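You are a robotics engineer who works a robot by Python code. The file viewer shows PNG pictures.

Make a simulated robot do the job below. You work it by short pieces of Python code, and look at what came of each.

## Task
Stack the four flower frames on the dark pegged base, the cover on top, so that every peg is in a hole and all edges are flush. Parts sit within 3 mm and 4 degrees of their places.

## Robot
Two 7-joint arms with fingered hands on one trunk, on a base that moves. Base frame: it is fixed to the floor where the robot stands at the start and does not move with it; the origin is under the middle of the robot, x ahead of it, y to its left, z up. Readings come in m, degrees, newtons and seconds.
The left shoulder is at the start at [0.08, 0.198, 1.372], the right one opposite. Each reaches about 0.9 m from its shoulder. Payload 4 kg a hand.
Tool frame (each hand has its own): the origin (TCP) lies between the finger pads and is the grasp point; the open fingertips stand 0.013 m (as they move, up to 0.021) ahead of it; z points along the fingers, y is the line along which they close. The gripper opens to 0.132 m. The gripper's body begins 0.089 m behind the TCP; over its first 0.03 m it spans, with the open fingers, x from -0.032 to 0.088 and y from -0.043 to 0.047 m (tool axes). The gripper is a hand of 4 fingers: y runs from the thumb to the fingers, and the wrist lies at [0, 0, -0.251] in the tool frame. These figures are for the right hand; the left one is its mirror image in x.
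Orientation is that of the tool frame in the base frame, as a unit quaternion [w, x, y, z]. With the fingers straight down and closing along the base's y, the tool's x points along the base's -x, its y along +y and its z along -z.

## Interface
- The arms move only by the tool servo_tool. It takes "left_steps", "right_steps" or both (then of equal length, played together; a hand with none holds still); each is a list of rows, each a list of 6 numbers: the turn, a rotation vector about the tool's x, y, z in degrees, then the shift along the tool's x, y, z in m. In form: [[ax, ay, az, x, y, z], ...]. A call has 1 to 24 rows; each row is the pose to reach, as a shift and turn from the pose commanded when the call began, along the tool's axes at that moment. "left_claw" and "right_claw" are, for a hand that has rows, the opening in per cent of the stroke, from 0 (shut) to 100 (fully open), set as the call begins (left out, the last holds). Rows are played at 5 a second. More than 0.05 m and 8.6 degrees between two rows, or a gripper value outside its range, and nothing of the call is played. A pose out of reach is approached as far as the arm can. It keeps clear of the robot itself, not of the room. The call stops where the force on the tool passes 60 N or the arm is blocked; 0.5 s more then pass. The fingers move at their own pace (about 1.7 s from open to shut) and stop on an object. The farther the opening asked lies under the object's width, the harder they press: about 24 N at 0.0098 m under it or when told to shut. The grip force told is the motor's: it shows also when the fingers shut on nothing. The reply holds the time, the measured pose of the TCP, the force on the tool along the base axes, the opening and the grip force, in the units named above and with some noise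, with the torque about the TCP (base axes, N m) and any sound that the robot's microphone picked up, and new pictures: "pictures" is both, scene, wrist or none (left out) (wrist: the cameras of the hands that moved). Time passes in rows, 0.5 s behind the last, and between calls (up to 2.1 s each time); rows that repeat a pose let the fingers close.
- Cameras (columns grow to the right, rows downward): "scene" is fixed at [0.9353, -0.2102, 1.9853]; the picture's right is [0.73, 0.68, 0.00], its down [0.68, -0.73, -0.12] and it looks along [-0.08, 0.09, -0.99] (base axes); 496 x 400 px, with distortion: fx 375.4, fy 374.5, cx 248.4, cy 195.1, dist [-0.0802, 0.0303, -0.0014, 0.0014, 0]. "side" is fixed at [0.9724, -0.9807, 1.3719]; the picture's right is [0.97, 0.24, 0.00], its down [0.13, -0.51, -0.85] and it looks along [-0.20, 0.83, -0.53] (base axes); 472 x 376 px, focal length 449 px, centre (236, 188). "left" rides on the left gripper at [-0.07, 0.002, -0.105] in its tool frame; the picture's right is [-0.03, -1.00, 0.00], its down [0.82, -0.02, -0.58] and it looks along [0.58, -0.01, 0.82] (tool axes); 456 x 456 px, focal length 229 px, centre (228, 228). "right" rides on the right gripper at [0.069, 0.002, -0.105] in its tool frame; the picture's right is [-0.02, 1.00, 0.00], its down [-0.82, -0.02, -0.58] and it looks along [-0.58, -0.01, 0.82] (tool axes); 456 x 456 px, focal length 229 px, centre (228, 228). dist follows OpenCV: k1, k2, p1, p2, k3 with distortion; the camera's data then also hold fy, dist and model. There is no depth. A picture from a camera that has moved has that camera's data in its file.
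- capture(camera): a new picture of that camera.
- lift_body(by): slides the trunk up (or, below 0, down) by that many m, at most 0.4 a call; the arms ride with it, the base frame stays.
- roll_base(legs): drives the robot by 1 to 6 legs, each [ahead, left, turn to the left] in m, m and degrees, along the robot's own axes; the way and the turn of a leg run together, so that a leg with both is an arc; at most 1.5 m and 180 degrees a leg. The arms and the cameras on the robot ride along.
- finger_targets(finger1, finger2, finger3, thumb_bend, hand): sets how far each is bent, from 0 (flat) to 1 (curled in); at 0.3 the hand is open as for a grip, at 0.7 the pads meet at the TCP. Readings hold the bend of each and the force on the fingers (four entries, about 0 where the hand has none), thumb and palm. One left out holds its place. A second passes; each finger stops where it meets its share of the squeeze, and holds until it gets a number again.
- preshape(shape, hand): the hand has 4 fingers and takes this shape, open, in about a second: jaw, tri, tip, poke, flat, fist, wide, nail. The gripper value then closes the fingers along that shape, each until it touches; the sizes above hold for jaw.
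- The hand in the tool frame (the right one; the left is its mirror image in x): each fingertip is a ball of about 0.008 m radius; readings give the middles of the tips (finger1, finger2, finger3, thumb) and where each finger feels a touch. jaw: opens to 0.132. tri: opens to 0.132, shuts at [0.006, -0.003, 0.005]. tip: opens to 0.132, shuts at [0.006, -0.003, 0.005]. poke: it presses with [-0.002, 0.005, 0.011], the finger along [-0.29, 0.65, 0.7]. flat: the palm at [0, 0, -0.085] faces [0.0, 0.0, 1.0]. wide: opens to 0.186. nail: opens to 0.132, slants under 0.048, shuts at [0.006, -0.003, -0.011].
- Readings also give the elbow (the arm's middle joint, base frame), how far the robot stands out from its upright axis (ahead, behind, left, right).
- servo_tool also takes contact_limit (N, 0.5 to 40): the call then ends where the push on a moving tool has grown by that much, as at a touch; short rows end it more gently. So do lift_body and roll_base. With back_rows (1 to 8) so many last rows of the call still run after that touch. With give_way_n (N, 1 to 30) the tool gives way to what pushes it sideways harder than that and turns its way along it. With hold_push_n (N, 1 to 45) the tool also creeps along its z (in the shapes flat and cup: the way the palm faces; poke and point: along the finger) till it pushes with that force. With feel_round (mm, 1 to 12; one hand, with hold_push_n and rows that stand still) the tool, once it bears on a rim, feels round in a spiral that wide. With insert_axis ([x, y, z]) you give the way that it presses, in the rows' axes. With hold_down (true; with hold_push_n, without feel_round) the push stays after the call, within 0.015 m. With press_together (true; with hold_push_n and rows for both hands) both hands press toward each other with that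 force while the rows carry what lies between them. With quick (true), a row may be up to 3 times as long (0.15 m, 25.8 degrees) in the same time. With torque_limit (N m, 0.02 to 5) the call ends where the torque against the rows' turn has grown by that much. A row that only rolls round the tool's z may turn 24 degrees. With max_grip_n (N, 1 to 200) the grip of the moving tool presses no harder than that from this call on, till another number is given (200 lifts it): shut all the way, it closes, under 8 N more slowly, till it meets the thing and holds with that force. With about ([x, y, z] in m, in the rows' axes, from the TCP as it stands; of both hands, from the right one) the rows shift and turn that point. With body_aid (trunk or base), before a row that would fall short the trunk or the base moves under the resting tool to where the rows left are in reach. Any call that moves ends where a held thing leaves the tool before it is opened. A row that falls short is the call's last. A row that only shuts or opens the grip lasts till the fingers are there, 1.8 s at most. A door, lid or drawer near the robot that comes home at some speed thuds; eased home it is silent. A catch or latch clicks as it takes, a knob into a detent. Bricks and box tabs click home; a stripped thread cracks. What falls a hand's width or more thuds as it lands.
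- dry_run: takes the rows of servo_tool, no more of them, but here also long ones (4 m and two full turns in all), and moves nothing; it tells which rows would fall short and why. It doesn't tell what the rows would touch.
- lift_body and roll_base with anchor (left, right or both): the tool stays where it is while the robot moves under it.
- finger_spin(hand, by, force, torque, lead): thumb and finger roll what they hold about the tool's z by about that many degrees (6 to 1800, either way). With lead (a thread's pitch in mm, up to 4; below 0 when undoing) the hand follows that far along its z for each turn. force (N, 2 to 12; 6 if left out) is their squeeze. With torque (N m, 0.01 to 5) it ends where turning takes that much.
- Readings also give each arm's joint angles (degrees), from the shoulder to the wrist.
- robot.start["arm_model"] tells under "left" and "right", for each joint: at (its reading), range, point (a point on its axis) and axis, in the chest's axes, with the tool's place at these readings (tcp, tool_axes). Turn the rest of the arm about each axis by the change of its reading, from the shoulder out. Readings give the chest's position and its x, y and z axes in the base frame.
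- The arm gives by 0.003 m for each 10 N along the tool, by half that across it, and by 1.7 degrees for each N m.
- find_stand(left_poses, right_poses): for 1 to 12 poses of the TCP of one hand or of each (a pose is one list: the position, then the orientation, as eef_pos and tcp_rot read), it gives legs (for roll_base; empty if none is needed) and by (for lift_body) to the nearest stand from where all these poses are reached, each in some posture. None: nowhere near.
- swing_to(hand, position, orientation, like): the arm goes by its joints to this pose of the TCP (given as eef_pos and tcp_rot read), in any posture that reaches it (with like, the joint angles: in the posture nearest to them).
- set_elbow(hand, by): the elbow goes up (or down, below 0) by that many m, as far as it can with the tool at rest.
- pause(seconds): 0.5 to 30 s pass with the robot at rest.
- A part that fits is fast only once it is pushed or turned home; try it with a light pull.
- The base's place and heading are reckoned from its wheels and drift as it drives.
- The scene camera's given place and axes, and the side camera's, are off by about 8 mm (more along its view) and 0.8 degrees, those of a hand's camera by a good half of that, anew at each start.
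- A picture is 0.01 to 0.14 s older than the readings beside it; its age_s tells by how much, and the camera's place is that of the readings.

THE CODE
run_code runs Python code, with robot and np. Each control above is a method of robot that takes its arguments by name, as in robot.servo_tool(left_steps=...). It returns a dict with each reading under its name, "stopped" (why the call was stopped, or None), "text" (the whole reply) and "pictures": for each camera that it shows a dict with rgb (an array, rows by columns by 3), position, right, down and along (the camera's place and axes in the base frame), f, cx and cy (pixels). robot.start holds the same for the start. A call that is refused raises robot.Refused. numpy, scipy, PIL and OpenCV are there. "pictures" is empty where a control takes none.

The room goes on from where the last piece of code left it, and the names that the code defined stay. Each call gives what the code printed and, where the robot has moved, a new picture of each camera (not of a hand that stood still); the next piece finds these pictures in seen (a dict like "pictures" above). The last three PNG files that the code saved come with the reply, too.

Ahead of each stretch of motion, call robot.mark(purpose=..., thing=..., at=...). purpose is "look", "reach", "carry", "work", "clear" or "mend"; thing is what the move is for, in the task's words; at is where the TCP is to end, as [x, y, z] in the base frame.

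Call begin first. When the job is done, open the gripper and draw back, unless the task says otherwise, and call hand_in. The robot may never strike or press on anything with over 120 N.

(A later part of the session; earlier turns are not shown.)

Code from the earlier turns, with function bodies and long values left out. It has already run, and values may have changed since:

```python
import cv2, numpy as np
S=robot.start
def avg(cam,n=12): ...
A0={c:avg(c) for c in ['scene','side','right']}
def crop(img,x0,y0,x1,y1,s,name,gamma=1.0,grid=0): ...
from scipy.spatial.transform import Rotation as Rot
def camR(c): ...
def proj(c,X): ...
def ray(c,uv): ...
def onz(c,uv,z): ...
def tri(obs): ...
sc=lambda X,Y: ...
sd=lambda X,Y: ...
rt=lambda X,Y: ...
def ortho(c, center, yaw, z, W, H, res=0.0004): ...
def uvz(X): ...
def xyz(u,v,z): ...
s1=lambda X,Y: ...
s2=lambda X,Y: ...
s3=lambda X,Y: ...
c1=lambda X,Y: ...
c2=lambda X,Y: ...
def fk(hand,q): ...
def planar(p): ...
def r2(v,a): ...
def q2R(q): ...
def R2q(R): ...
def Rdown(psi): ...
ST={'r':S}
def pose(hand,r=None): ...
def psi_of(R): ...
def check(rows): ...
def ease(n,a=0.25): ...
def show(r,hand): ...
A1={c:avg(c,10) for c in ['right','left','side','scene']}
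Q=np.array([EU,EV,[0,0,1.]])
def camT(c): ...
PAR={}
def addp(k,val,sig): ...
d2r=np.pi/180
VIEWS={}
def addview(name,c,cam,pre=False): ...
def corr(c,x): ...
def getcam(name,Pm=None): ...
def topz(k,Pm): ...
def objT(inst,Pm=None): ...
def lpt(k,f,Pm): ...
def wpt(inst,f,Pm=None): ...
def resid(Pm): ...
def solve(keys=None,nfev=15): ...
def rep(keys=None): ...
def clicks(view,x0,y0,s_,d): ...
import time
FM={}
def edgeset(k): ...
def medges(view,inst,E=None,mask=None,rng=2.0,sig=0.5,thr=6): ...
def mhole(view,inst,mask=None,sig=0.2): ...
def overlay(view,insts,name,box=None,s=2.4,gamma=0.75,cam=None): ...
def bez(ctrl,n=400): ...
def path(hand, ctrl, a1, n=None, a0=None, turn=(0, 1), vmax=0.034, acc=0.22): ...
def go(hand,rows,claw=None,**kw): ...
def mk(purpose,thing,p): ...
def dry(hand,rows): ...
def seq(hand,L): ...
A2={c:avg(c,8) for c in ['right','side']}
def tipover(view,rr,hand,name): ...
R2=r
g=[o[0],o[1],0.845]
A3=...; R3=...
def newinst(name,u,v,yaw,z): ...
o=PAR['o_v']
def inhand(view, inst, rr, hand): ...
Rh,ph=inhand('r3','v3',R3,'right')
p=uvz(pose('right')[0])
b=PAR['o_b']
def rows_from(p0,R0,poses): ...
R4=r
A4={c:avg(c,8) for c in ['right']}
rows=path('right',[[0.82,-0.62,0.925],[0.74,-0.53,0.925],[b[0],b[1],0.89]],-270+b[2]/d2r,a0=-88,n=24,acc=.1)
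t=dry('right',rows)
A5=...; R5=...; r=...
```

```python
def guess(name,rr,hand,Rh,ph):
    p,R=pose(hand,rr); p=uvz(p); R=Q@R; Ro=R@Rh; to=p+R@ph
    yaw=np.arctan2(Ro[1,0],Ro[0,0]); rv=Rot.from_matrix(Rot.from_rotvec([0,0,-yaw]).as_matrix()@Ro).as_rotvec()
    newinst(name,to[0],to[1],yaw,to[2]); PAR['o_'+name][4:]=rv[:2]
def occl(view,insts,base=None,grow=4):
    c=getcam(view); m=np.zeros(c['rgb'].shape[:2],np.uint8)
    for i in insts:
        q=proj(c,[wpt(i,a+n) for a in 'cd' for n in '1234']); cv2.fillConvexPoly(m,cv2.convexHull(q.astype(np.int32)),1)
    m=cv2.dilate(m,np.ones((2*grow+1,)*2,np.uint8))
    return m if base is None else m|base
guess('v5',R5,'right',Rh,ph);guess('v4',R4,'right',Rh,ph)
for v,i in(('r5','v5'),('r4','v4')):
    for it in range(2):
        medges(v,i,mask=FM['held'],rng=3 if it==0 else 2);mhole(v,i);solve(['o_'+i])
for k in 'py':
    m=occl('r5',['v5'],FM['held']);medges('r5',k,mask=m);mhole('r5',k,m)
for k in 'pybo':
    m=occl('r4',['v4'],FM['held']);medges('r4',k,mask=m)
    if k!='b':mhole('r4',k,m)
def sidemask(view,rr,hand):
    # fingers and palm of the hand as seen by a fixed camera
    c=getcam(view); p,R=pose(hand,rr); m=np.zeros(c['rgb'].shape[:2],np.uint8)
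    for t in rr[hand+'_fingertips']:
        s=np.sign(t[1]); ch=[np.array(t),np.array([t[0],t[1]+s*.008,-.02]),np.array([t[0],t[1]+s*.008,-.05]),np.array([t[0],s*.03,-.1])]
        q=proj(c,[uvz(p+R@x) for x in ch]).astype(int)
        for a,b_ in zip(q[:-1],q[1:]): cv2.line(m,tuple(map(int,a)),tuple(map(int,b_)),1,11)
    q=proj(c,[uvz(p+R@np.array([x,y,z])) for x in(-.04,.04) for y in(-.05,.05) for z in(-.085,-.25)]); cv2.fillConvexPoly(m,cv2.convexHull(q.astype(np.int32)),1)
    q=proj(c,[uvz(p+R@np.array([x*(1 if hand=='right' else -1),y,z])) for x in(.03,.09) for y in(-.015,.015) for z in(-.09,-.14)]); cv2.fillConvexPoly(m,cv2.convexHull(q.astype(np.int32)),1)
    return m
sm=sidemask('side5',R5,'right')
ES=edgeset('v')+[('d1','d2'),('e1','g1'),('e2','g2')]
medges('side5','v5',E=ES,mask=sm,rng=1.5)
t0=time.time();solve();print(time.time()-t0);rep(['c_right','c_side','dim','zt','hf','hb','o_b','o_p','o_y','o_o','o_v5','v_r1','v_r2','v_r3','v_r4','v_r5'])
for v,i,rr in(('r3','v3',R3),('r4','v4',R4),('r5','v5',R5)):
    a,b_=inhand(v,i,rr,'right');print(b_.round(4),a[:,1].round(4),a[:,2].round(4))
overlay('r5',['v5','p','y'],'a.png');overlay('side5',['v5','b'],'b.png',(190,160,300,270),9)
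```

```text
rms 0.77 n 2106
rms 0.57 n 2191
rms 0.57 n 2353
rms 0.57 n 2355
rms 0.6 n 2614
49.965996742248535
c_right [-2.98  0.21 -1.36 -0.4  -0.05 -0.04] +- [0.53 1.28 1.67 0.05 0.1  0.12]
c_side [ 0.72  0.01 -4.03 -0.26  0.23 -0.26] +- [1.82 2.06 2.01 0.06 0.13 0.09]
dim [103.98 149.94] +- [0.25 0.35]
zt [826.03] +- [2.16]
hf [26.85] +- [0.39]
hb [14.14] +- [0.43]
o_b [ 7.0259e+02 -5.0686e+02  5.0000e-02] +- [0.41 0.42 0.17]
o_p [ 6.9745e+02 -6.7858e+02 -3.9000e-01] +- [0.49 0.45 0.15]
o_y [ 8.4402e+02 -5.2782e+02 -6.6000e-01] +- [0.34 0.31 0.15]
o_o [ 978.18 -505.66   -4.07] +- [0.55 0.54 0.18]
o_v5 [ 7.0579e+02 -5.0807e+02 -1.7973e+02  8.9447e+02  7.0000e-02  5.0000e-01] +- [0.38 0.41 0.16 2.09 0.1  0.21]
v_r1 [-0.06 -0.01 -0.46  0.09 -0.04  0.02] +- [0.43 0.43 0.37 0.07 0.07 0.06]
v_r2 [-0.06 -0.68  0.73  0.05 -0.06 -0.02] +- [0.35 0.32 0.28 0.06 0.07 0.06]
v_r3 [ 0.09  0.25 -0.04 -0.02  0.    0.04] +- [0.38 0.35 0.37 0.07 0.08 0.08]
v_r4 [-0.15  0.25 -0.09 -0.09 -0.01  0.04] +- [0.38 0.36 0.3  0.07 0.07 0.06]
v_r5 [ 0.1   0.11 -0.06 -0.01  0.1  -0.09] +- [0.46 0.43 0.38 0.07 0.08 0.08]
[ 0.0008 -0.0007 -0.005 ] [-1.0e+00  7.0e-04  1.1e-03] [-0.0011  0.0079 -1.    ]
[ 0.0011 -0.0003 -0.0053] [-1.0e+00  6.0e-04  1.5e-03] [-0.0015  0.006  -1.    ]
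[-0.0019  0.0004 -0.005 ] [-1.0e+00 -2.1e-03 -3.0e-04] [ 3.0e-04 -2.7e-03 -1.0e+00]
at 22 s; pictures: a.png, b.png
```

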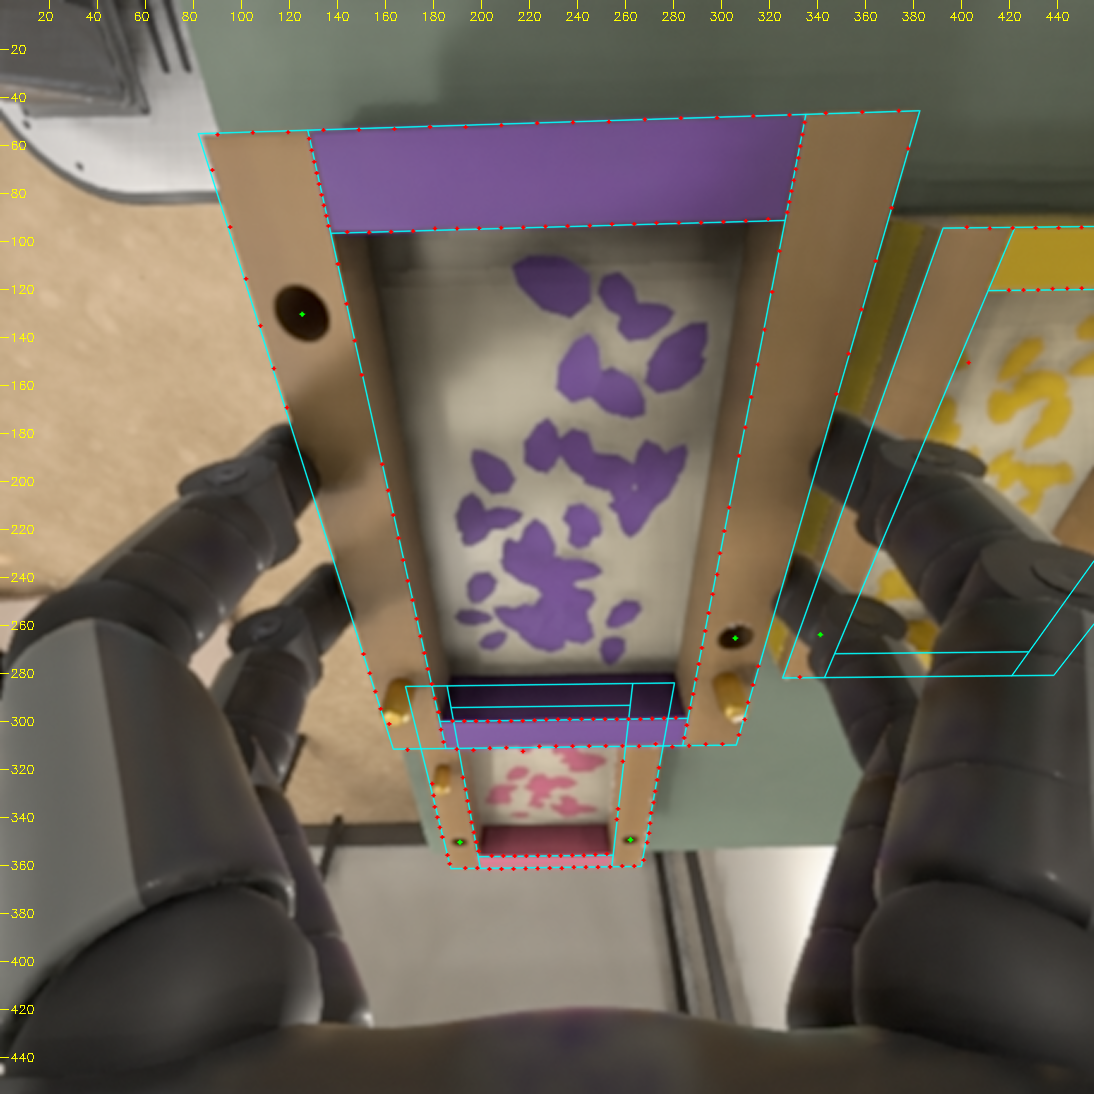

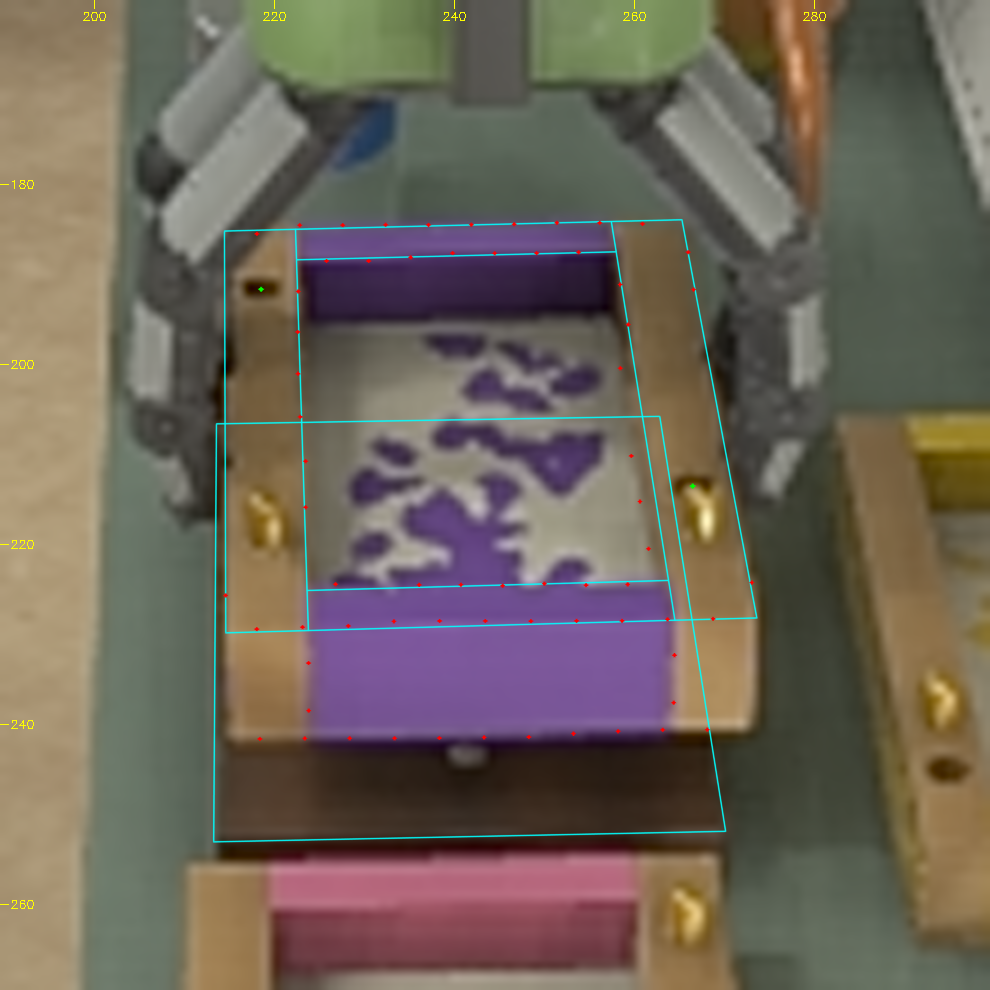

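```python
for nm,rr,A in(('0',S,A0),('2',R2,A2),('3',R3,A3),('4',R4,A4),('5',R5,A5)):
    p,R=pose('right',rr);c=A['right']
    print(nm,(R.T@(c['position']-p)).round(4),(R.T@c['along']).round(4),(R.T@c['right']).round(4))
p,R=pose('right',R5);c=seen['right'] if 'right' in seen else None
if c: print((R.T@(c['position']-p)).round(4))
rr=robot.capture(camera='right');print(rr.keys(),rr['pictures']['right']['position'],A5['right']['position'])
```

```text
0 [ 0.0695  0.0004 -0.1065] [-0.5766 -0.0154  0.8169] [-0.0246  0.9997  0.0015]
2 [ 0.0708  0.0013 -0.1076] [-0.578  -0.0122  0.8159] [-0.0249  0.9996 -0.0026]
3 [ 0.0713  0.0016 -0.104 ] [-0.5767 -0.015   0.8169] [-2.480e-02  9.997e-01  9.000e-04]
4 [ 0.0716  0.0016 -0.1044] [-0.5764 -0.0152  0.8171] [-0.0246  0.9997  0.0011]
5 [ 0.069   0.0026 -0.104 ] [-0.5788 -0.0159  0.8154] [-0.0273  0.9997  0.    ]
[ 0.069   0.0026 -0.104 ]
dict_keys(['stopped', 'text', 'taken', 'pictures']) [ 0.7999 -0.2253  0.9933] [ 0.7999 -0.2253  0.9933]
at 22 s; pictures: none, as the robot has not moved
```

```python
MNT={}
def mkmount(pos,right,along):
    a=np.array(along)/np.linalg.norm(along); r_=np.array(right)-a*(a@right); r_/=np.linalg.norm(r_)
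    return np.array(pos),np.array([r_,np.cross(a,r_),a])
MNT['right']=mkmount([0.0695,0.0018,-0.105],np.array([-0.0247,0.9997,0.001]),[-0.5767,-0.015,0.8169])
for rr,c in((S,S['pictures']['left']),(ST['r'],A1['left'])):
    p,R=pose('left',rr);print((R.T@(c['position']-p)).round(4),(R.T@c['along']).round(4),(R.T@c['right']).round(4))
def campose(hand,c):
    mp,mR=MNT[hand]; Rm=camR(c);U_,_,Vt=np.linalg.svd(Rm);Rm=U_@Vt
    R=Rm.T@mR; return c['position']-R@mp,R
for nm,rr,A in(('2',R2,A2),('3',R3,A3),('4',R4,A4),('5',R5,A5)):
    p,R=campose('right',A['right']);p2,R2_=pose('right',rr)
    print(nm,uvz(p).round(4),round(psi_of(R)-16,2),np.degrees((Q@R)[:2,2]).round(2),'| read',uvz(p2).round(4),round(psi_of(R2_)-16,2),np.degrees((Q@R2_)[:2,2]).round(2))
print(uvz(campose('right',A1['right'])[0]))
```

```text
[-0.0694  0.0011 -0.1043] [ 0.5801 -0.0114  0.8145] [-0.0239 -0.9997  0.003 ]
[-0.0702  0.002  -0.1058] [ 0.577  -0.0168  0.8165] [-0.0266 -0.9996 -0.0019]
2 [ 0.8538 -0.6914  0.8978] -88.19 [-0.32 -0.14] | read [ 0.8536 -0.6903  0.8951] -88.18 [-0.11 -0.23]
3 [ 0.856  -0.6966  0.8466] -87.94 [-0.17  0.02] | read [ 0.8557 -0.6948  0.8476] -87.93 [-0.16  0.02]
4 [ 0.8543 -0.699   0.9115] -87.93 [-0.15 -0.  ] | read [ 0.854  -0.6969  0.9121] -87.93 [-0.16  0.02]
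5 [ 0.7058 -0.5069  0.8885] 90.11 [ 0.37 -0.19] | read [ 0.7051 -0.5062  0.8893] 90.26 [ 0.32 -0.04]
[ 0.73916297 -0.4875642   1.03025253]
at 22 s; pictures: none, as the robot has not moved
```

```python
MNT['left']=mkmount([-0.0698,0.0016,-0.105],np.array([-0.0252,-0.9997,0.0005]),[0.5785,-0.014,0.8155])
CP={}
def relmove(hand,c,inst,tgt,zs,ws,level=True):
    # rows that take the held part inst to tgt=(u,v,yaw); zs: heights of its top per row, ws: share of the correction per row
    p,R=campose(hand,c); pT=uvz(p);RT=Q@R
    Ro,to=objT(inst); yaw=PAR['o_'+inst][2]
    dy=(tgt[2]-yaw+np.pi/2)%np.pi-np.pi/2
    Rt=Rot.from_rotvec([0,0,yaw+dy]).as_matrix()
    dR=Rot.from_matrix(Rt@Ro.T).as_rotvec() if level else np.array([0,0,dy])
    print('corr mm',((np.array(tgt[:2])-to[:2])*1000).round(2),'deg',np.degrees(dR).round(2),'top z',to[2].round(4))
    poses=[]
    for z,w in zip(zs,ws):
        Rw=Rot.from_rotvec(dR*w).as_matrix(); t=np.array([*(to[:2]+w*(np.array(tgt[:2])-to[:2])),z])
        poses.append((Q.T@(t+Rw@(pT-to)),Q.T@Rw@RT))
    return rows_from(p,R,poses)
b=PAR['o_b']; ztop=topz('b',PAR); HF=0.0265
zs=np.array([0.892,0.888,0.8845,0.8825])
rows=relmove('right',A5['right'],'v5',b,zs,[.4,.8,1,1]);print(np.round(rows,4))
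r=go('right',rows,contact_limit=5)
def snap(n,hand='right',cams=('side',)):
    A={c:avg(c,8) for c in (hand,)+tuple(cams)}
    addview(hand[0]+str(n),A[hand],hand)
    for c in cams: addview(c+str(n),A[c],c)
    return A
def cpinhand(view,inst,c,hand):
    V=VIEWS[view]; cc=getcam(view); c0=corr(V['c'],PAR['c_'+V['cam']])
    Ro,to=objT(inst); Rr=camR(c0).T@camR(cc); Ro=Rr@Ro; to=Rr@(to-cc['position'])+c0['position']
    p,R=campose(hand,c); p=uvz(p); R=Q@R
    return R.T@Ro,R.T@(to-p)
def cguess(name,c,hand,Rh,ph):
    p,R=campose(hand,c); p=uvz(p); R=Q@R; Ro=R@Rh; to=p+R@ph
    yaw=np.arctan2(Ro[1,0],Ro[0,0]); rv=Rot.from_matrix(Rot.from_rotvec([0,0,-yaw]).as_matrix()@Ro).as_rotvec()
    newinst(name,to[0],to[1],yaw,to[2]); PAR['o_'+name][4:]=rv[:2]
Rh,ph=cpinhand('r5','v5',A5['right'],'right');print(ph)
R6=r;A6=snap(6);cguess('v6',A6['right'],'right',Rh,ph);rep(['o_v6'])
medges('r6','v6',mask=FM['held']);mhole('r6','v6')
for k in 'py':
    m=occl('r6',['v6'],FM['held']);medges('r6',k,mask=m);mhole('r6',k,m)
medges('side6','v6',E=ES,mask=sidemask('side6',R6,'right'),rng=1.5)
solve(['o_v6','v_r6']);rep(['o_v6','v_r6','o_b'])
overlay('side6',['v6','b'],'b.png',(190,160,300,270),9)
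```

```text
corr mm [-3.2   1.21] deg [ 0.07  0.5  -0.22] top z 0.8945
[[ 2.016e-01  2.700e-02  8.740e-02  5.000e-04 -1.300e-03  2.500e-03]
 [ 4.033e-01  5.390e-02  1.747e-01  1.000e-03 -2.600e-03  6.400e-03]
 [ 5.041e-01  6.740e-02  2.184e-01  1.300e-03 -3.300e-03  9.900e-03]
 [ 5.041e-01  6.740e-02  2.184e-01  1.300e-03 -3.300e-03  1.190e-02]]
t 23.3 stopped None | uvz [ 0.7019 -0.5044  0.8766] psi-16 90.1 tilt [-0.05  0.32] F [0.3, 0.3, -1.5] M [0.01, 0.02, -0.01] w 0.096 gf 24.2
  q [12.2, -30.9, 41.3, 96.2, 129.5, 135.7, 116.6] chest [0.4033, -0.1405, 1.3776] tips [[0.0179, 0.0564, 0.0048], [-0.0186, 0.0564, 0.0055], [-0.0178, -0.0575, 0.0044], [0.0177, -0.0572, 0.0058]] ff [22.0, 21.9, 21.7, 0.0, 22.3, 0.0]
  > right joints allow a turn about the tool's z of: [60.0, -70.0]
[-0.00111999 -0.00030908 -0.00581889]
o_v6 [ 7.0293e+02 -5.0592e+02 -1.7983e+02  8.8215e+02 -3.5000e-01  7.0000e-02] +- [0. 0. 0. 0. 0. 0.]
rms 0.59 n 2921
o_v6 [ 7.0287e+02 -5.0664e+02 -1.7984e+02  8.8184e+02 -3.7000e-01  1.4000e-01] +- [0.15 0.13 0.06 0.18 0.09 0.18]
v_r6 [-0.02  0.43  0.69  0.01 -0.    0.01] +- [0.26 0.26 0.13 0.05 0.07 0.05]
o_b [ 7.0259e+02 -5.0686e+02  5.0000e-02] +- [0.41 0.42 0.17]
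at 23 s; pictures: scene, right, side, b.png
```

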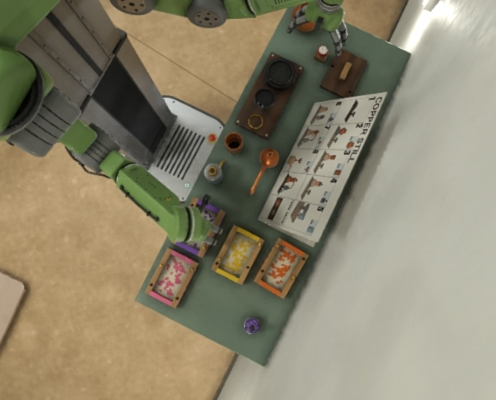

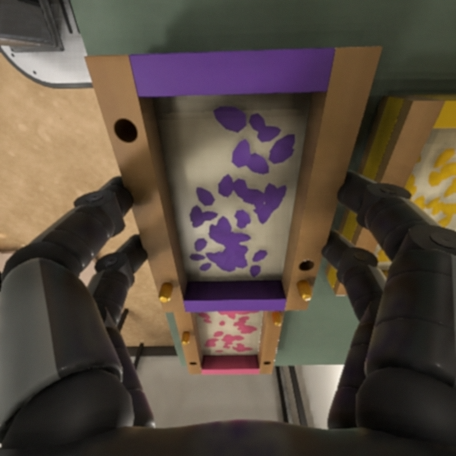

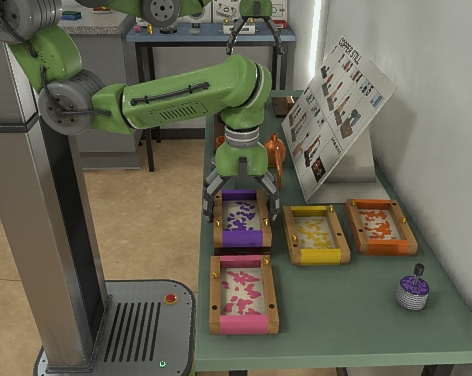

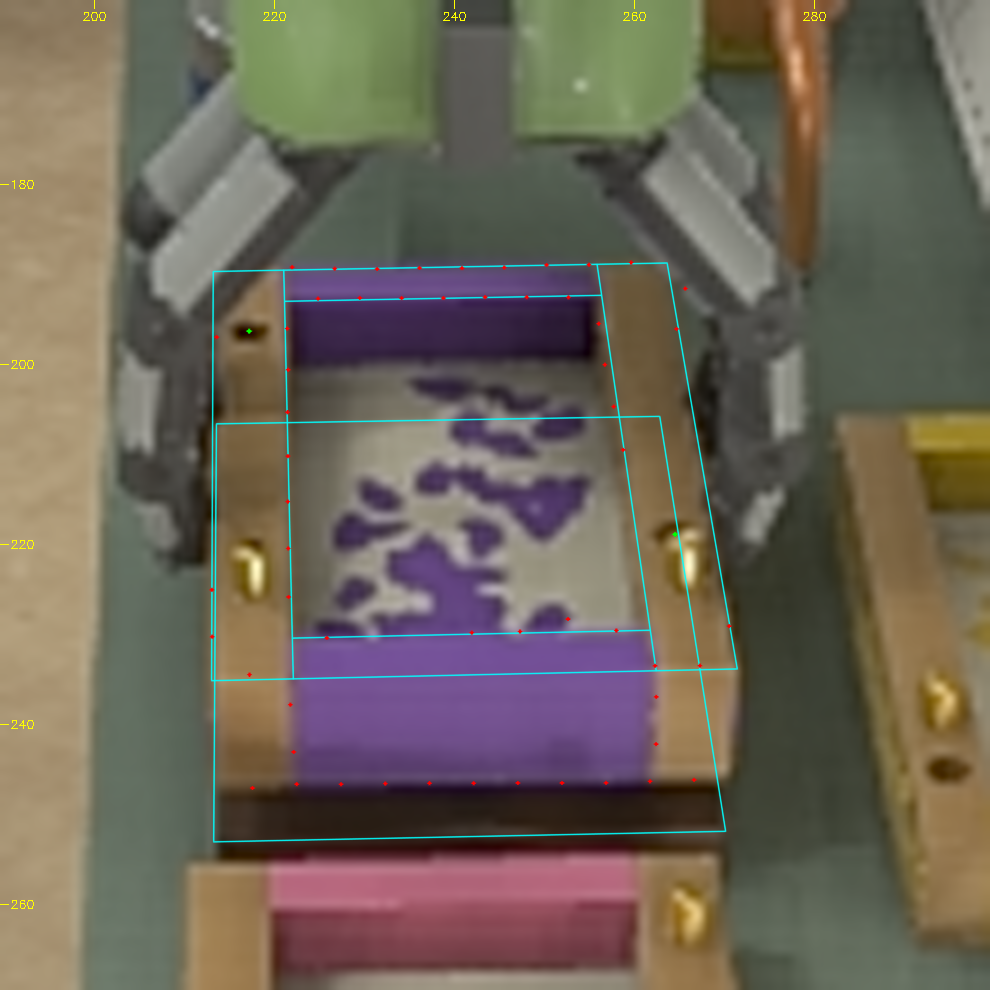

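```python
zs=0.8818-np.array([.003,.006,.009,.012,.0145,.0165,.018,.0195])
rows=relmove('right',A6['right'],'v6',b,zs,[.6,1,1,1,1,1,1,1])
r=go('right',rows,contact_limit=8)
R7=r;A7=snap(7);cguess('v7',A7['right'],'right',Rh,ph);rep(['o_v7'])
def fitheld(n,inst,A,rr,bg='',hand='right',E=None,side=True,rng=2.5):
    v=hand[0]+str(n)
    for it in range(2):
        medges(v,inst,mask=FM['held'],rng=rng if it==0 else 2);mhole(v,inst)
        if it==0: solve(['o_'+inst])
    m=occl(v,[inst],FM['held'])
    for k in bg:
        medges(v,k,mask=m)
        if k[0]!='b': mhole(v,k,m)
    if side:
        flip=np.cos(PAR['o_'+inst][2])<0
        E=edgeset(inst[0])+([('d1','d2'),('e1','g1'),('e2','g2')] if flip else [('d3','d4'),('e3','g3'),('e4','g4')])
        medges('side'+str(n),inst,E=E,mask=sidemask('side'+str(n),rr,hand),rng=1.5)
    solve(['o_'+inst,'v_'+v]);rep(['o_'+inst,'v_'+v])
fitheld(7,'v7',A7,R7,'py')
overlay('side7',['v7'],'b.png',(190,160,300,270),9)
```

```text
corr mm [-0.28 -0.21] deg [-0.37  0.14 -0.11] top z 0.8818
t 25.3 stopped stopped in row 7 (right hand): the force on the tool changed by as much as was asked; the commanded pose now lies on the row's line, as far along as the tool got | uvz [ 0.7029 -0.5033  0.8635] psi-16 89.85 tilt [ 0.18 -0.14] F [0.2, -0.1, -0.7] M [0.05, -0.01, -0.03] w 0.0962 gf 24.0
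  q [11.8, -29.9, 38.4, 96.2, 131.4, 132.1, 119.7] chest [0.4031, -0.1404, 1.3776] tips [[0.0179, 0.0564, 0.0048], [-0.0186, 0.0564, 0.0055], [-0.0178, -0.0575, 0.0044], [0.0177, -0.0572, 0.0058]] ff [22.5, 22.6, 22.2, 0.0, 22.5, 0.1]
  > right joints allow a turn about the tool's z of: [50.0, -140.0]
  > stopped in row 7 (right hand): the force on the tool changed by as much as was asked; the commanded pose now lies on the row's line, as far along as the tool got
o_v7 [ 7.0162e+02 -5.0620e+02  1.7977e+02  8.6874e+02  1.3000e-01  2.9000e-01] +- [0. 0. 0. 0. 0. 0.]
rms 0.58 n 3086
rms 0.58 n 3261
o_v7 [ 7.0258e+02 -5.0653e+02  1.7985e+02  8.6866e+02 -1.5000e-01  3.8000e-01] +- [0.14 0.16 0.06 0.16 0.09 0.18]
v_r7 [ 0.69  0.13  0.26 -0.01  0.09 -0.02] +- [0.25 0.24 0.15 0.05 0.07 0.05]
at 25 s; pictures: scene, right, side, b.png
```

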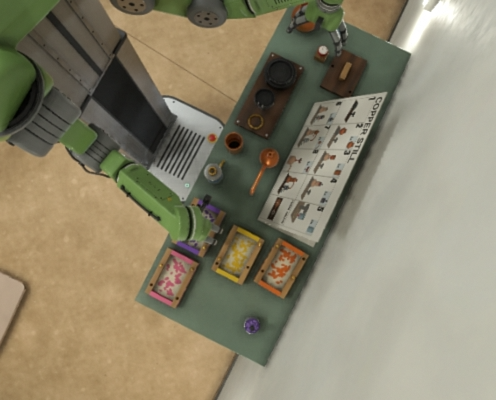

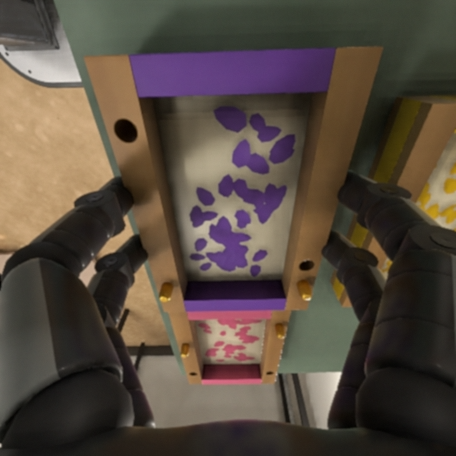

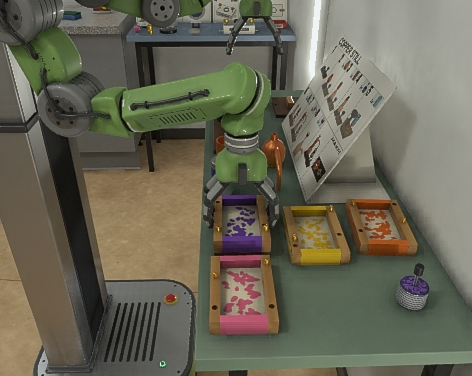

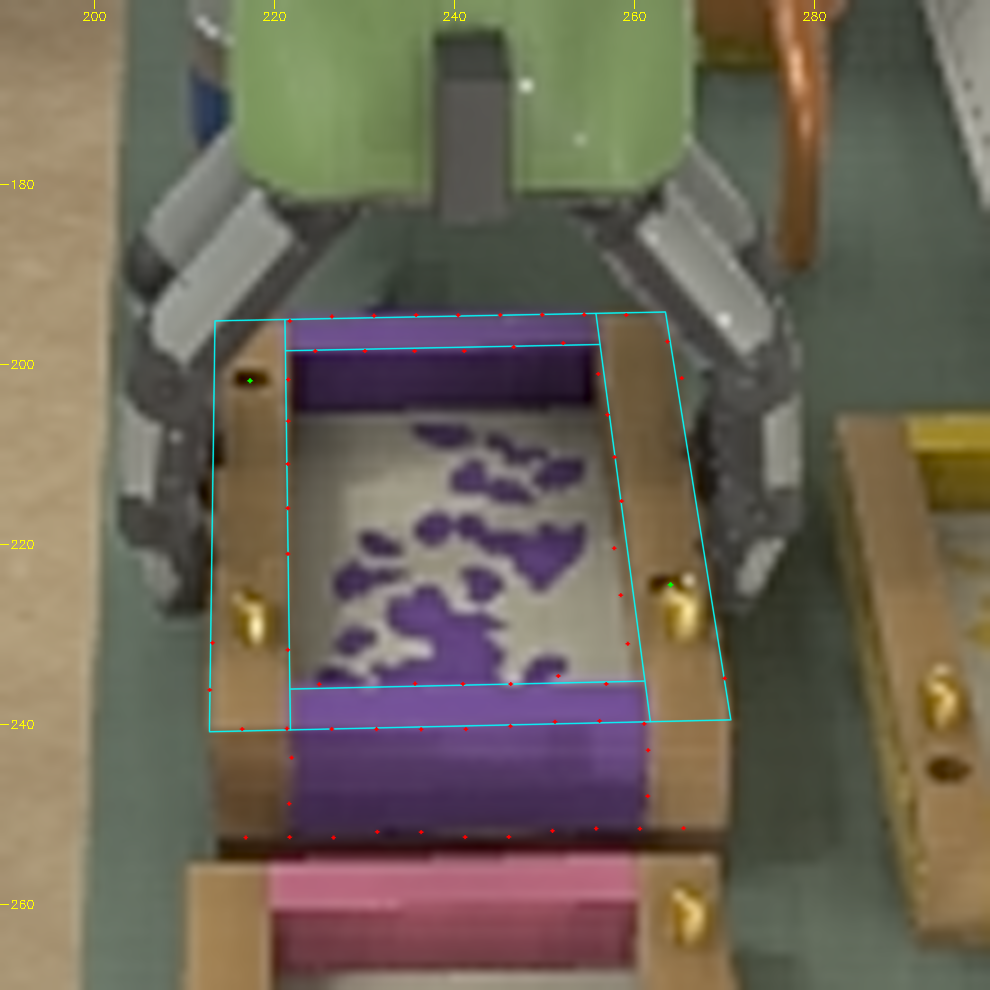

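```python
mk('work','purple flower frame',[b[0],b[1],0.861])
r=go('right',[[0]*6]*4,hold_push_n=10)
R8=r;A8=snap(8);cguess('v8',A8['right'],'right',Rh,ph);rep(['o_v8'])
fitheld(8,'v8',A8,R8,'py')
overlay('side8',['v8'],'b.png',(190,160,300,270),9)
```

```text
t 26.2 stopped None | uvz [ 0.7033 -0.5031  0.8632] psi-16 89.85 tilt [ 0.21 -0.3 ] F [-1.4, -2.9, 8.9] M [0.05, 0.09, 0.04] w 0.0961 gf 23.7
  q [11.6, -29.6, 38.2, 96.1, 131.5, 131.9, 119.9] chest [0.4015, -0.1413, 1.3786] tips [[0.0179, 0.0564, 0.0048], [-0.0186, 0.0564, 0.0055], [-0.0178, -0.0575, 0.0044], [0.0177, -0.0572, 0.0058]] ff [21.9, 21.9, 22.5, 0.0, 22.6, 0.1]
  > right joints allow a turn about the tool's z of: [50.0, -150.0]
o_v8 [ 7.0188e+02 -5.0597e+02  1.7983e+02  8.6845e+02  2.2000e-01  3.4000e-01] +- [0. 0. 0. 0. 0. 0.]
rms 0.57 n 3425
rms 0.57 n 3598
o_v8 [ 7.0266e+02 -5.0638e+02  1.7995e+02  8.6870e+02 -2.0000e-01  4.5000e-01] +- [0.14 0.17 0.06 0.16 0.09 0.19]
v_r8 [ 0.61  0.14  0.24  0.    0.1  -0.02] +- [0.25 0.25 0.15 0.05 0.07 0.05]
at 26 s; pictures: scene, side, b.png
```

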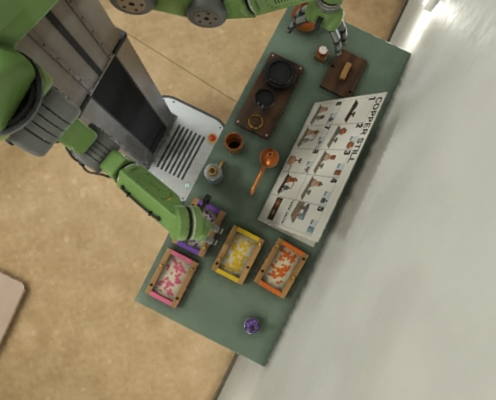

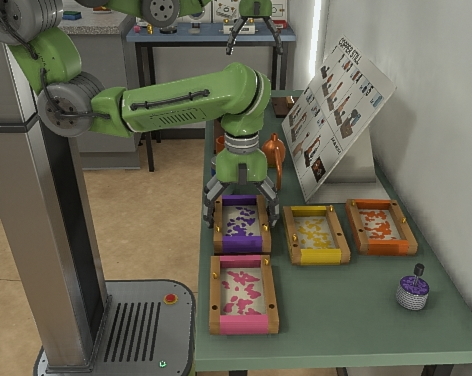

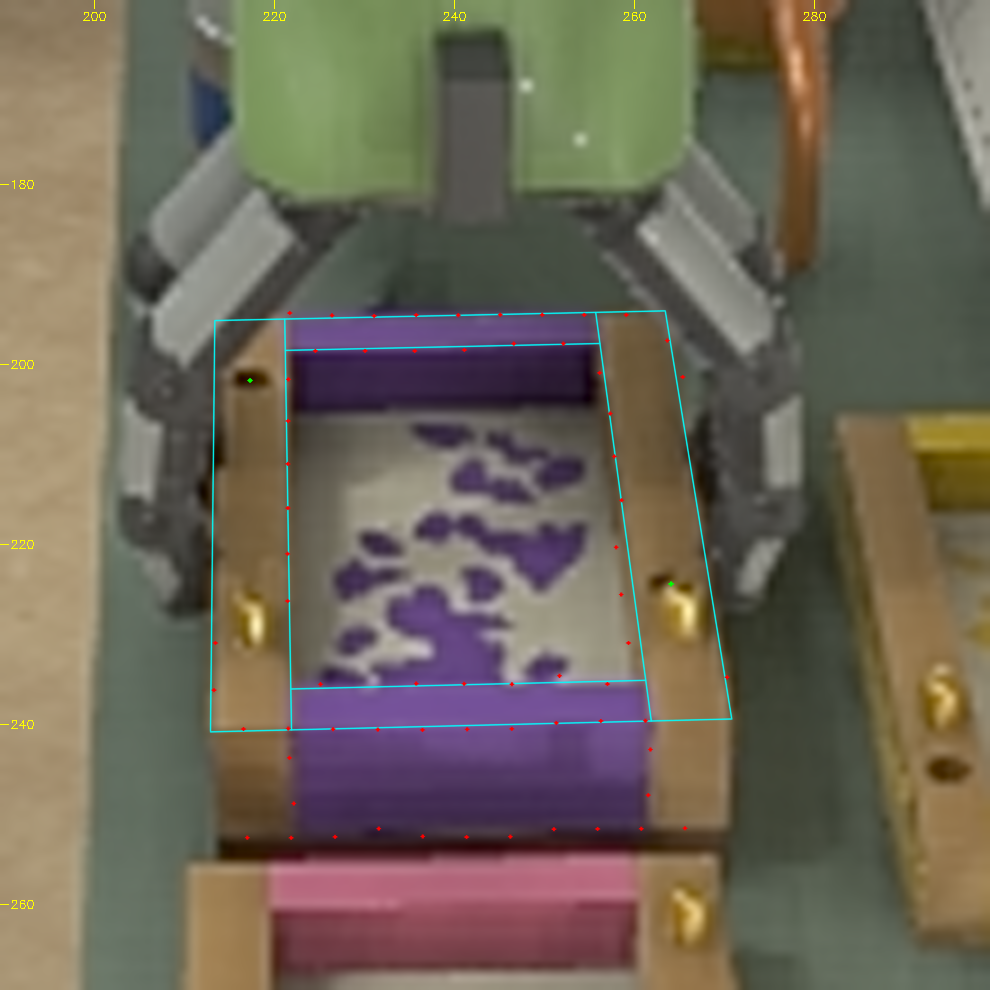

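```python
def cur(hand): return campose(hand,robot.capture(camera=hand)['pictures'][hand])
def path(hand,ctrl,a1,n=None,a0=None,turn=(0,1),vmax=0.03,acc=0.22,spline=False):
    p0,R0=cur(hand); am=psi_of(R0)-16
    a0=am if a0 is None else am+360*round((a0-am)/360)
    B=bez([uvz(p0)]+list(ctrl)); sl=np.r_[0,np.cumsum(np.linalg.norm(np.diff(B,axis=0),axis=1))]
    Lt=sl[-1]; da=a1-a0
    n=n or int(np.ceil(max(Lt/vmax,abs(da)/8.2/(turn[1]-turn[0]),2)/(1-acc)))
    E0=Rot.from_matrix(Rdown(16+a0).T@R0).as_rotvec()
    poses=[];LAST.clear()
    for s in ease(n,acc):
        p=np.array([np.interp(s*Lt,sl,B[:,i]) for i in range(3)]); w=np.clip((s-turn[0])/(turn[1]-turn[0]),0,1)
        poses.append((xyz(*p),Rdown(16+a0+da*w)@Rot.from_rotvec(E0*(1-s)).as_matrix()));LAST.append([*p,a0+da*w])
    return rows_from(p0,R0,poses)
LAST=[]
o=PAR['o_p'];p=uvz(cur('right')[0]);g=[o[0],o[1],0.846]
rows=path('right',[[p[0],p[1],0.93],[p[0],p[1],0.93],[o[0],o[1],0.93],[o[0],o[1],0.93],[o[0],o[1],0.90],g],90+o[2]/d2r,a0=90,n=16,acc=.3)
rows=[[0]*6]*2+rows
print(np.round(LAST,3));t=dry('right',rows);print(check(rows),t)
```

```text
[[ 0.702 -0.505  0.865 89.801]
 [ 0.702 -0.505  0.873 89.796]
 [ 0.702 -0.506  0.885 89.787]
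 [ 0.702 -0.511  0.902 89.774]
 [ 0.702 -0.529  0.916 89.758]
 [ 0.701 -0.553  0.922 89.741]
 [ 0.7   -0.577  0.925 89.724]
 [ 0.7   -0.601  0.926 89.707]
 [ 0.699 -0.625  0.924 89.69 ]
 [ 0.698 -0.649  0.92  89.672]
 [ 0.698 -0.67   0.907 89.655]
 [ 0.697 -0.678  0.886 89.639]
 [ 0.697 -0.679  0.869 89.627]
 [ 0.697 -0.679  0.856 89.618]
 [ 0.697 -0.679  0.849 89.612]
 [ 0.697 -0.679  0.846 89.61 ]]
(18, np.float64(0.0243), np.float64(0.04)) every row is in reach
at 26 s; pictures: scene, side
```

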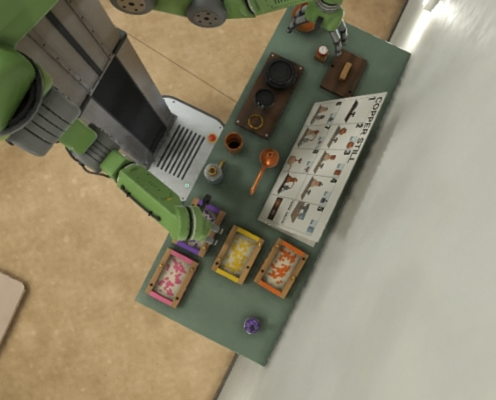

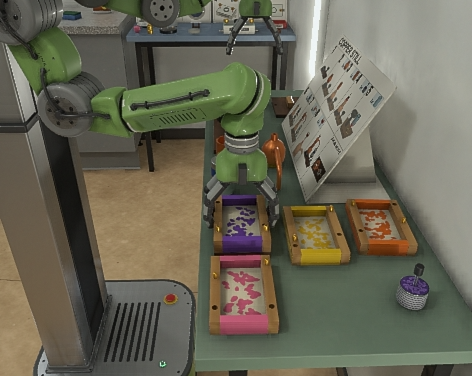

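```python
g=[o[0],o[1],0.847]
rows=path('right',[[p[0],p[1],0.92],[p[0],p[1],0.92],[o[0],o[1],0.92],[o[0],o[1],0.92],[o[0],o[1],0.90],g],90+o[2]/d2r,a0=90,n=15,acc=.3)
mk('clear','purple flower frame',p)
r=go('right',[[0]*6],claw=91)
rows=path('right',[[p[0],p[1],0.92],[p[0],p[1],0.92],[o[0],o[1],0.92],[o[0],o[1],0.92],[o[0],o[1],0.90],g],90+o[2]/d2r,a0=90,n=15,acc=.3)
mk('reach','pink flower frame',g)
r=go('right',rows)
pc=uvz(cur('right')[0]);print(pc-g)
R9=r;A9=snap(9)
overlay('r9','p','a.png');overlay('side9',['v8','p'],'b.png',(190,160,320,350),6)
```

```text
t 29.1 stopped None | uvz [ 0.7031 -0.5035  0.8633] psi-16 89.78 tilt [ 0.04 -0.32] F [0.0, 1.4, -0.4] M [0.01, -0.02, 0.05] w 0.1208 gf 0.0
  q [11.7, -29.7, 38.4, 96.1, 131.3, 132.2, 119.7] chest [0.4033, -0.1412, 1.3764] tips [[0.0179, 0.0681, 0.0045], [-0.0184, 0.0678, 0.0056], [-0.0182, -0.0692, 0.0048], [0.0184, -0.0681, 0.005]] ff [0.1, 0.0, 0.1, 0.0, 0.0, 0.0]
  > right joints allow a turn about the tool's z of: [60.0, -150.0]
t 32.3 stopped None | uvz [ 0.6979 -0.6778  0.8425] psi-16 89.78 tilt [-0.64 -0.09] F [0.4, 0.0, 0.4] M [0.01, 0.0, 0.01] w 0.1209 gf 0.0
  q [40.2, -14.9, 36.8, 78.9, 134.9, 126.5, 94.9] chest [0.4028, -0.142, 1.3788] tips [[0.0179, 0.0681, 0.0045], [-0.0184, 0.0678, 0.0056], [-0.0183, -0.0677, 0.0045], [0.0184, -0.0681, 0.005]] ff [0.0, 0.0, 0.1, 0.0, 0.1, 0.1]
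  > right joints allow a turn about the tool's z of: [80.0, -280.0]
[ 0.00040909 -0.00112363 -0.00356862]
at 32 s; pictures: scene, right, side, a.png, b.png
```

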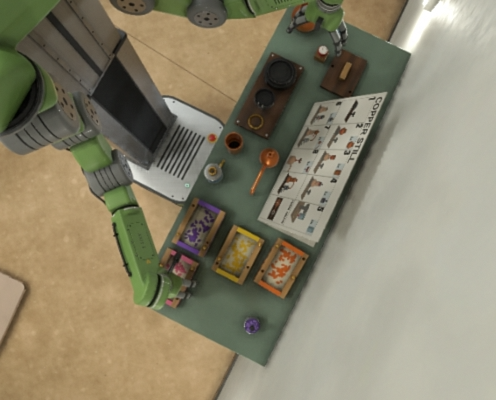

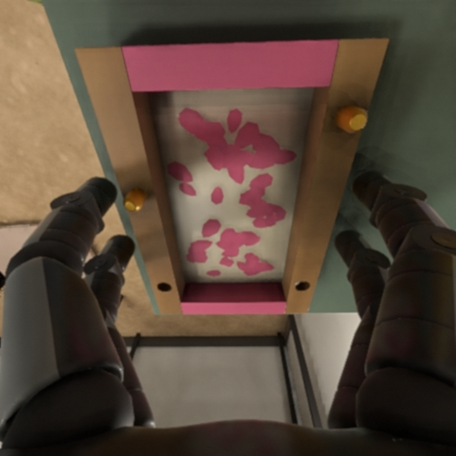

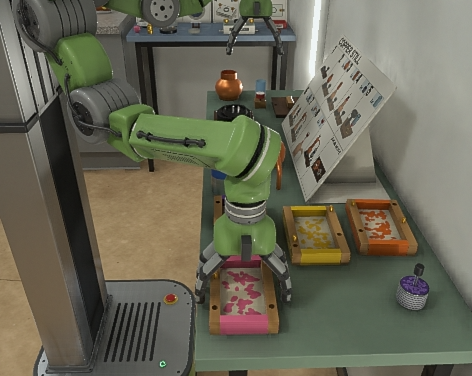

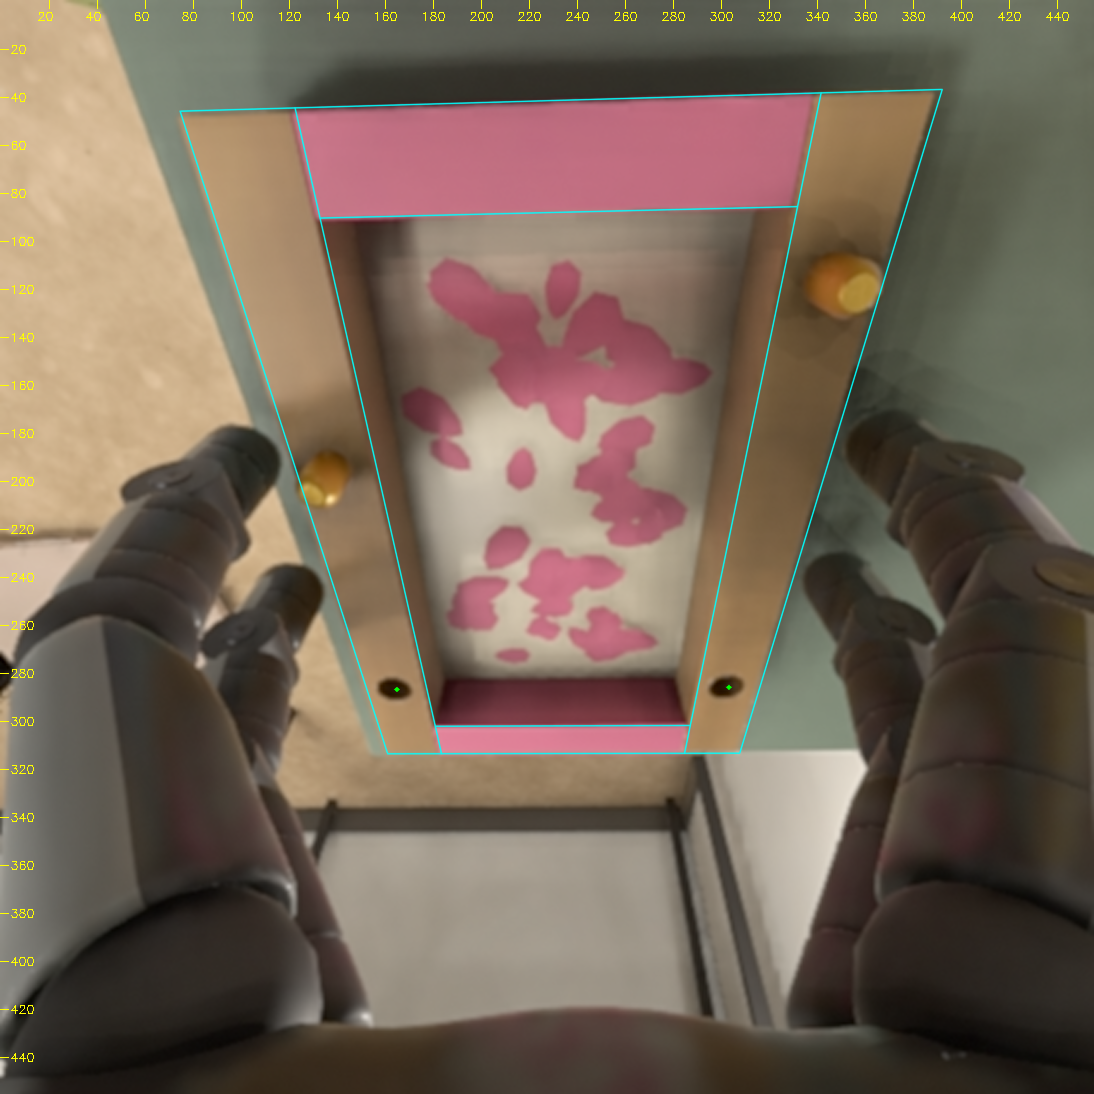

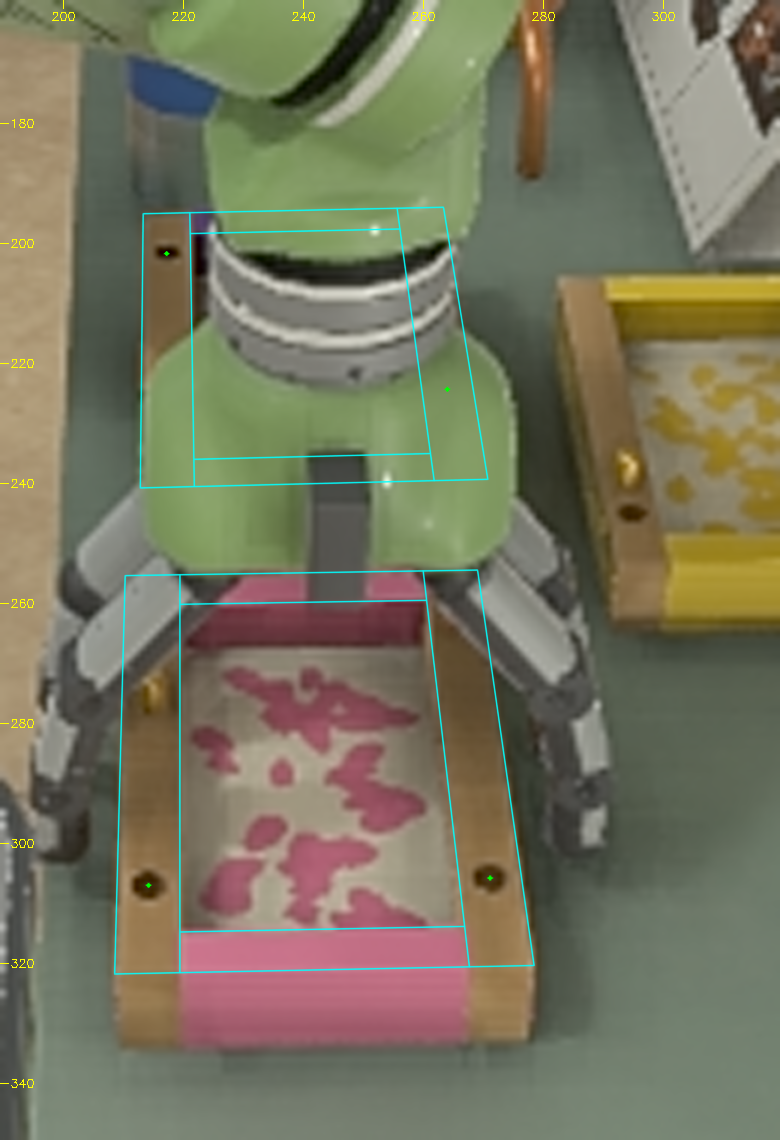

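```python
medges('r9','p',mask=FM['r90']);mhole('r9','p')
r=go('right',[[0]*6],claw=0)
if 0.09<r['right_grip_width']<0.106:
    p=uvz(cur('right')[0]); t8=PAR['o_v8']
    g=[t8[0],t8[1],0.908]
    rows=path('right',[[p[0],p[1],0.91],[p[0],p[1],0.93],[p[0],p[1],0.935],[g[0],g[1]-.02,0.93],g],90,a0=90,n=15,acc=.3)
    print(np.round(LAST,3));t=dry('right',rows);print(check(rows),t)
    if 'every' in t:
        mk('carry','pink flower frame',[g[0],g[1],0.887])
        r=go('right',rows)
        R10=r;A10=snap(10)
        Rp=Rh@Rot.from_rotvec([0,0,np.pi]).as_matrix()
        cguess('p10',A10['right'],'right',Rp,np.array([0.001,0,-0.0095]));rep(['o_p10'])
        fitheld(10,'p10',A10,R10,'y',rng=5)
        overlay('r10',['p10','y'],'a.png');overlay('side10',['p10','v8'],'b.png',(190,150,300,270),9)
```

```text
t 33.8 stopped None | uvz [ 0.6978 -0.6777  0.8426] psi-16 89.69 tilt [-0.48 -0.07] F [0.7, 0.4, 0.2] M [0.03, 0.04, -0.02] w 0.0996 gf 24.2
  q [40.2, -15.0, 36.8, 79.0, 135.0, 126.4, 94.9] chest [0.4026, -0.1419, 1.3788] tips [[0.0178, 0.0557, 0.0052], [-0.0179, 0.056, 0.0056], [-0.0178, -0.0568, 0.0053], [0.0176, -0.0571, 0.0059]] ff [17.8, 17.8, 18.1, 0.0, 17.2, 0.0]
  > right joints allow a turn about the tool's z of: [80.0, -280.0]
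[[ 0.698 -0.68   0.846 89.781]
 [ 0.698 -0.68   0.854 89.789]
 [ 0.698 -0.68   0.867 89.8  ]
 [ 0.698 -0.679  0.885 89.817]
 [ 0.698 -0.676  0.907 89.837]
 [ 0.698 -0.659  0.922 89.858]
 [ 0.699 -0.637  0.927 89.879]
 [ 0.7   -0.613  0.928 89.9  ]
 [ 0.7   -0.59   0.927 89.921]
 [ 0.701 -0.567  0.925 89.942]
 [ 0.702 -0.545  0.921 89.963]
 [ 0.702 -0.527  0.917 89.979]
 [ 0.703 -0.515  0.913 89.991]
 [ 0.703 -0.508  0.91  89.998]
 [ 0.703 -0.506  0.908 90.   ]]
(15, np.float64(0.0232), np.float64(0.05)) every row is in reach
t 37.3 stopped None | uvz [ 0.7024 -0.5054  0.907 ] psi-16 89.85 tilt [-0.07  0.48] F [-0.8, -0.2, -1.6] M [-0.03, -0.02, -0.01] w 0.0972 gf 24.2
  q [12.8, -31.0, 43.8, 98.9, 122.5, 145.3, 109.3] chest [0.4027, -0.1412, 1.3805] tips [[0.0178, 0.0557, 0.0052], [-0.0179, 0.056, 0.0056], [-0.0178, -0.0568, 0.0053], [0.0176, -0.0571, 0.0059]] ff [20.8, 20.8, 21.2, 0.0, 20.5, 0.0]
  > right joints allow a turn about the tool's z of: [70.0, -80.0]
o_p10 [ 7.0327e+02 -5.0681e+02 -2.3000e-01  9.1745e+02  5.0000e-01 -3.1000e-01] +- [0. 0. 0. 0. 0. 0.]
rms 0.65 n 3914
rms 0.61 n 4005
o_p10 [ 7.0253e+02 -5.0717e+02 -3.3000e-01  9.1634e+02 -9.0000e-02 -8.0000e-01] +- [0.17 0.19 0.09 0.23 0.1  0.14]
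v_r10 [ 0.11 -0.11  0.52  0.   -0.01 -0.04] +- [0.26 0.31 0.19 0.08 0.07 0.08]
at 37 s; pictures: scene, right, side, a.png, b.png
```

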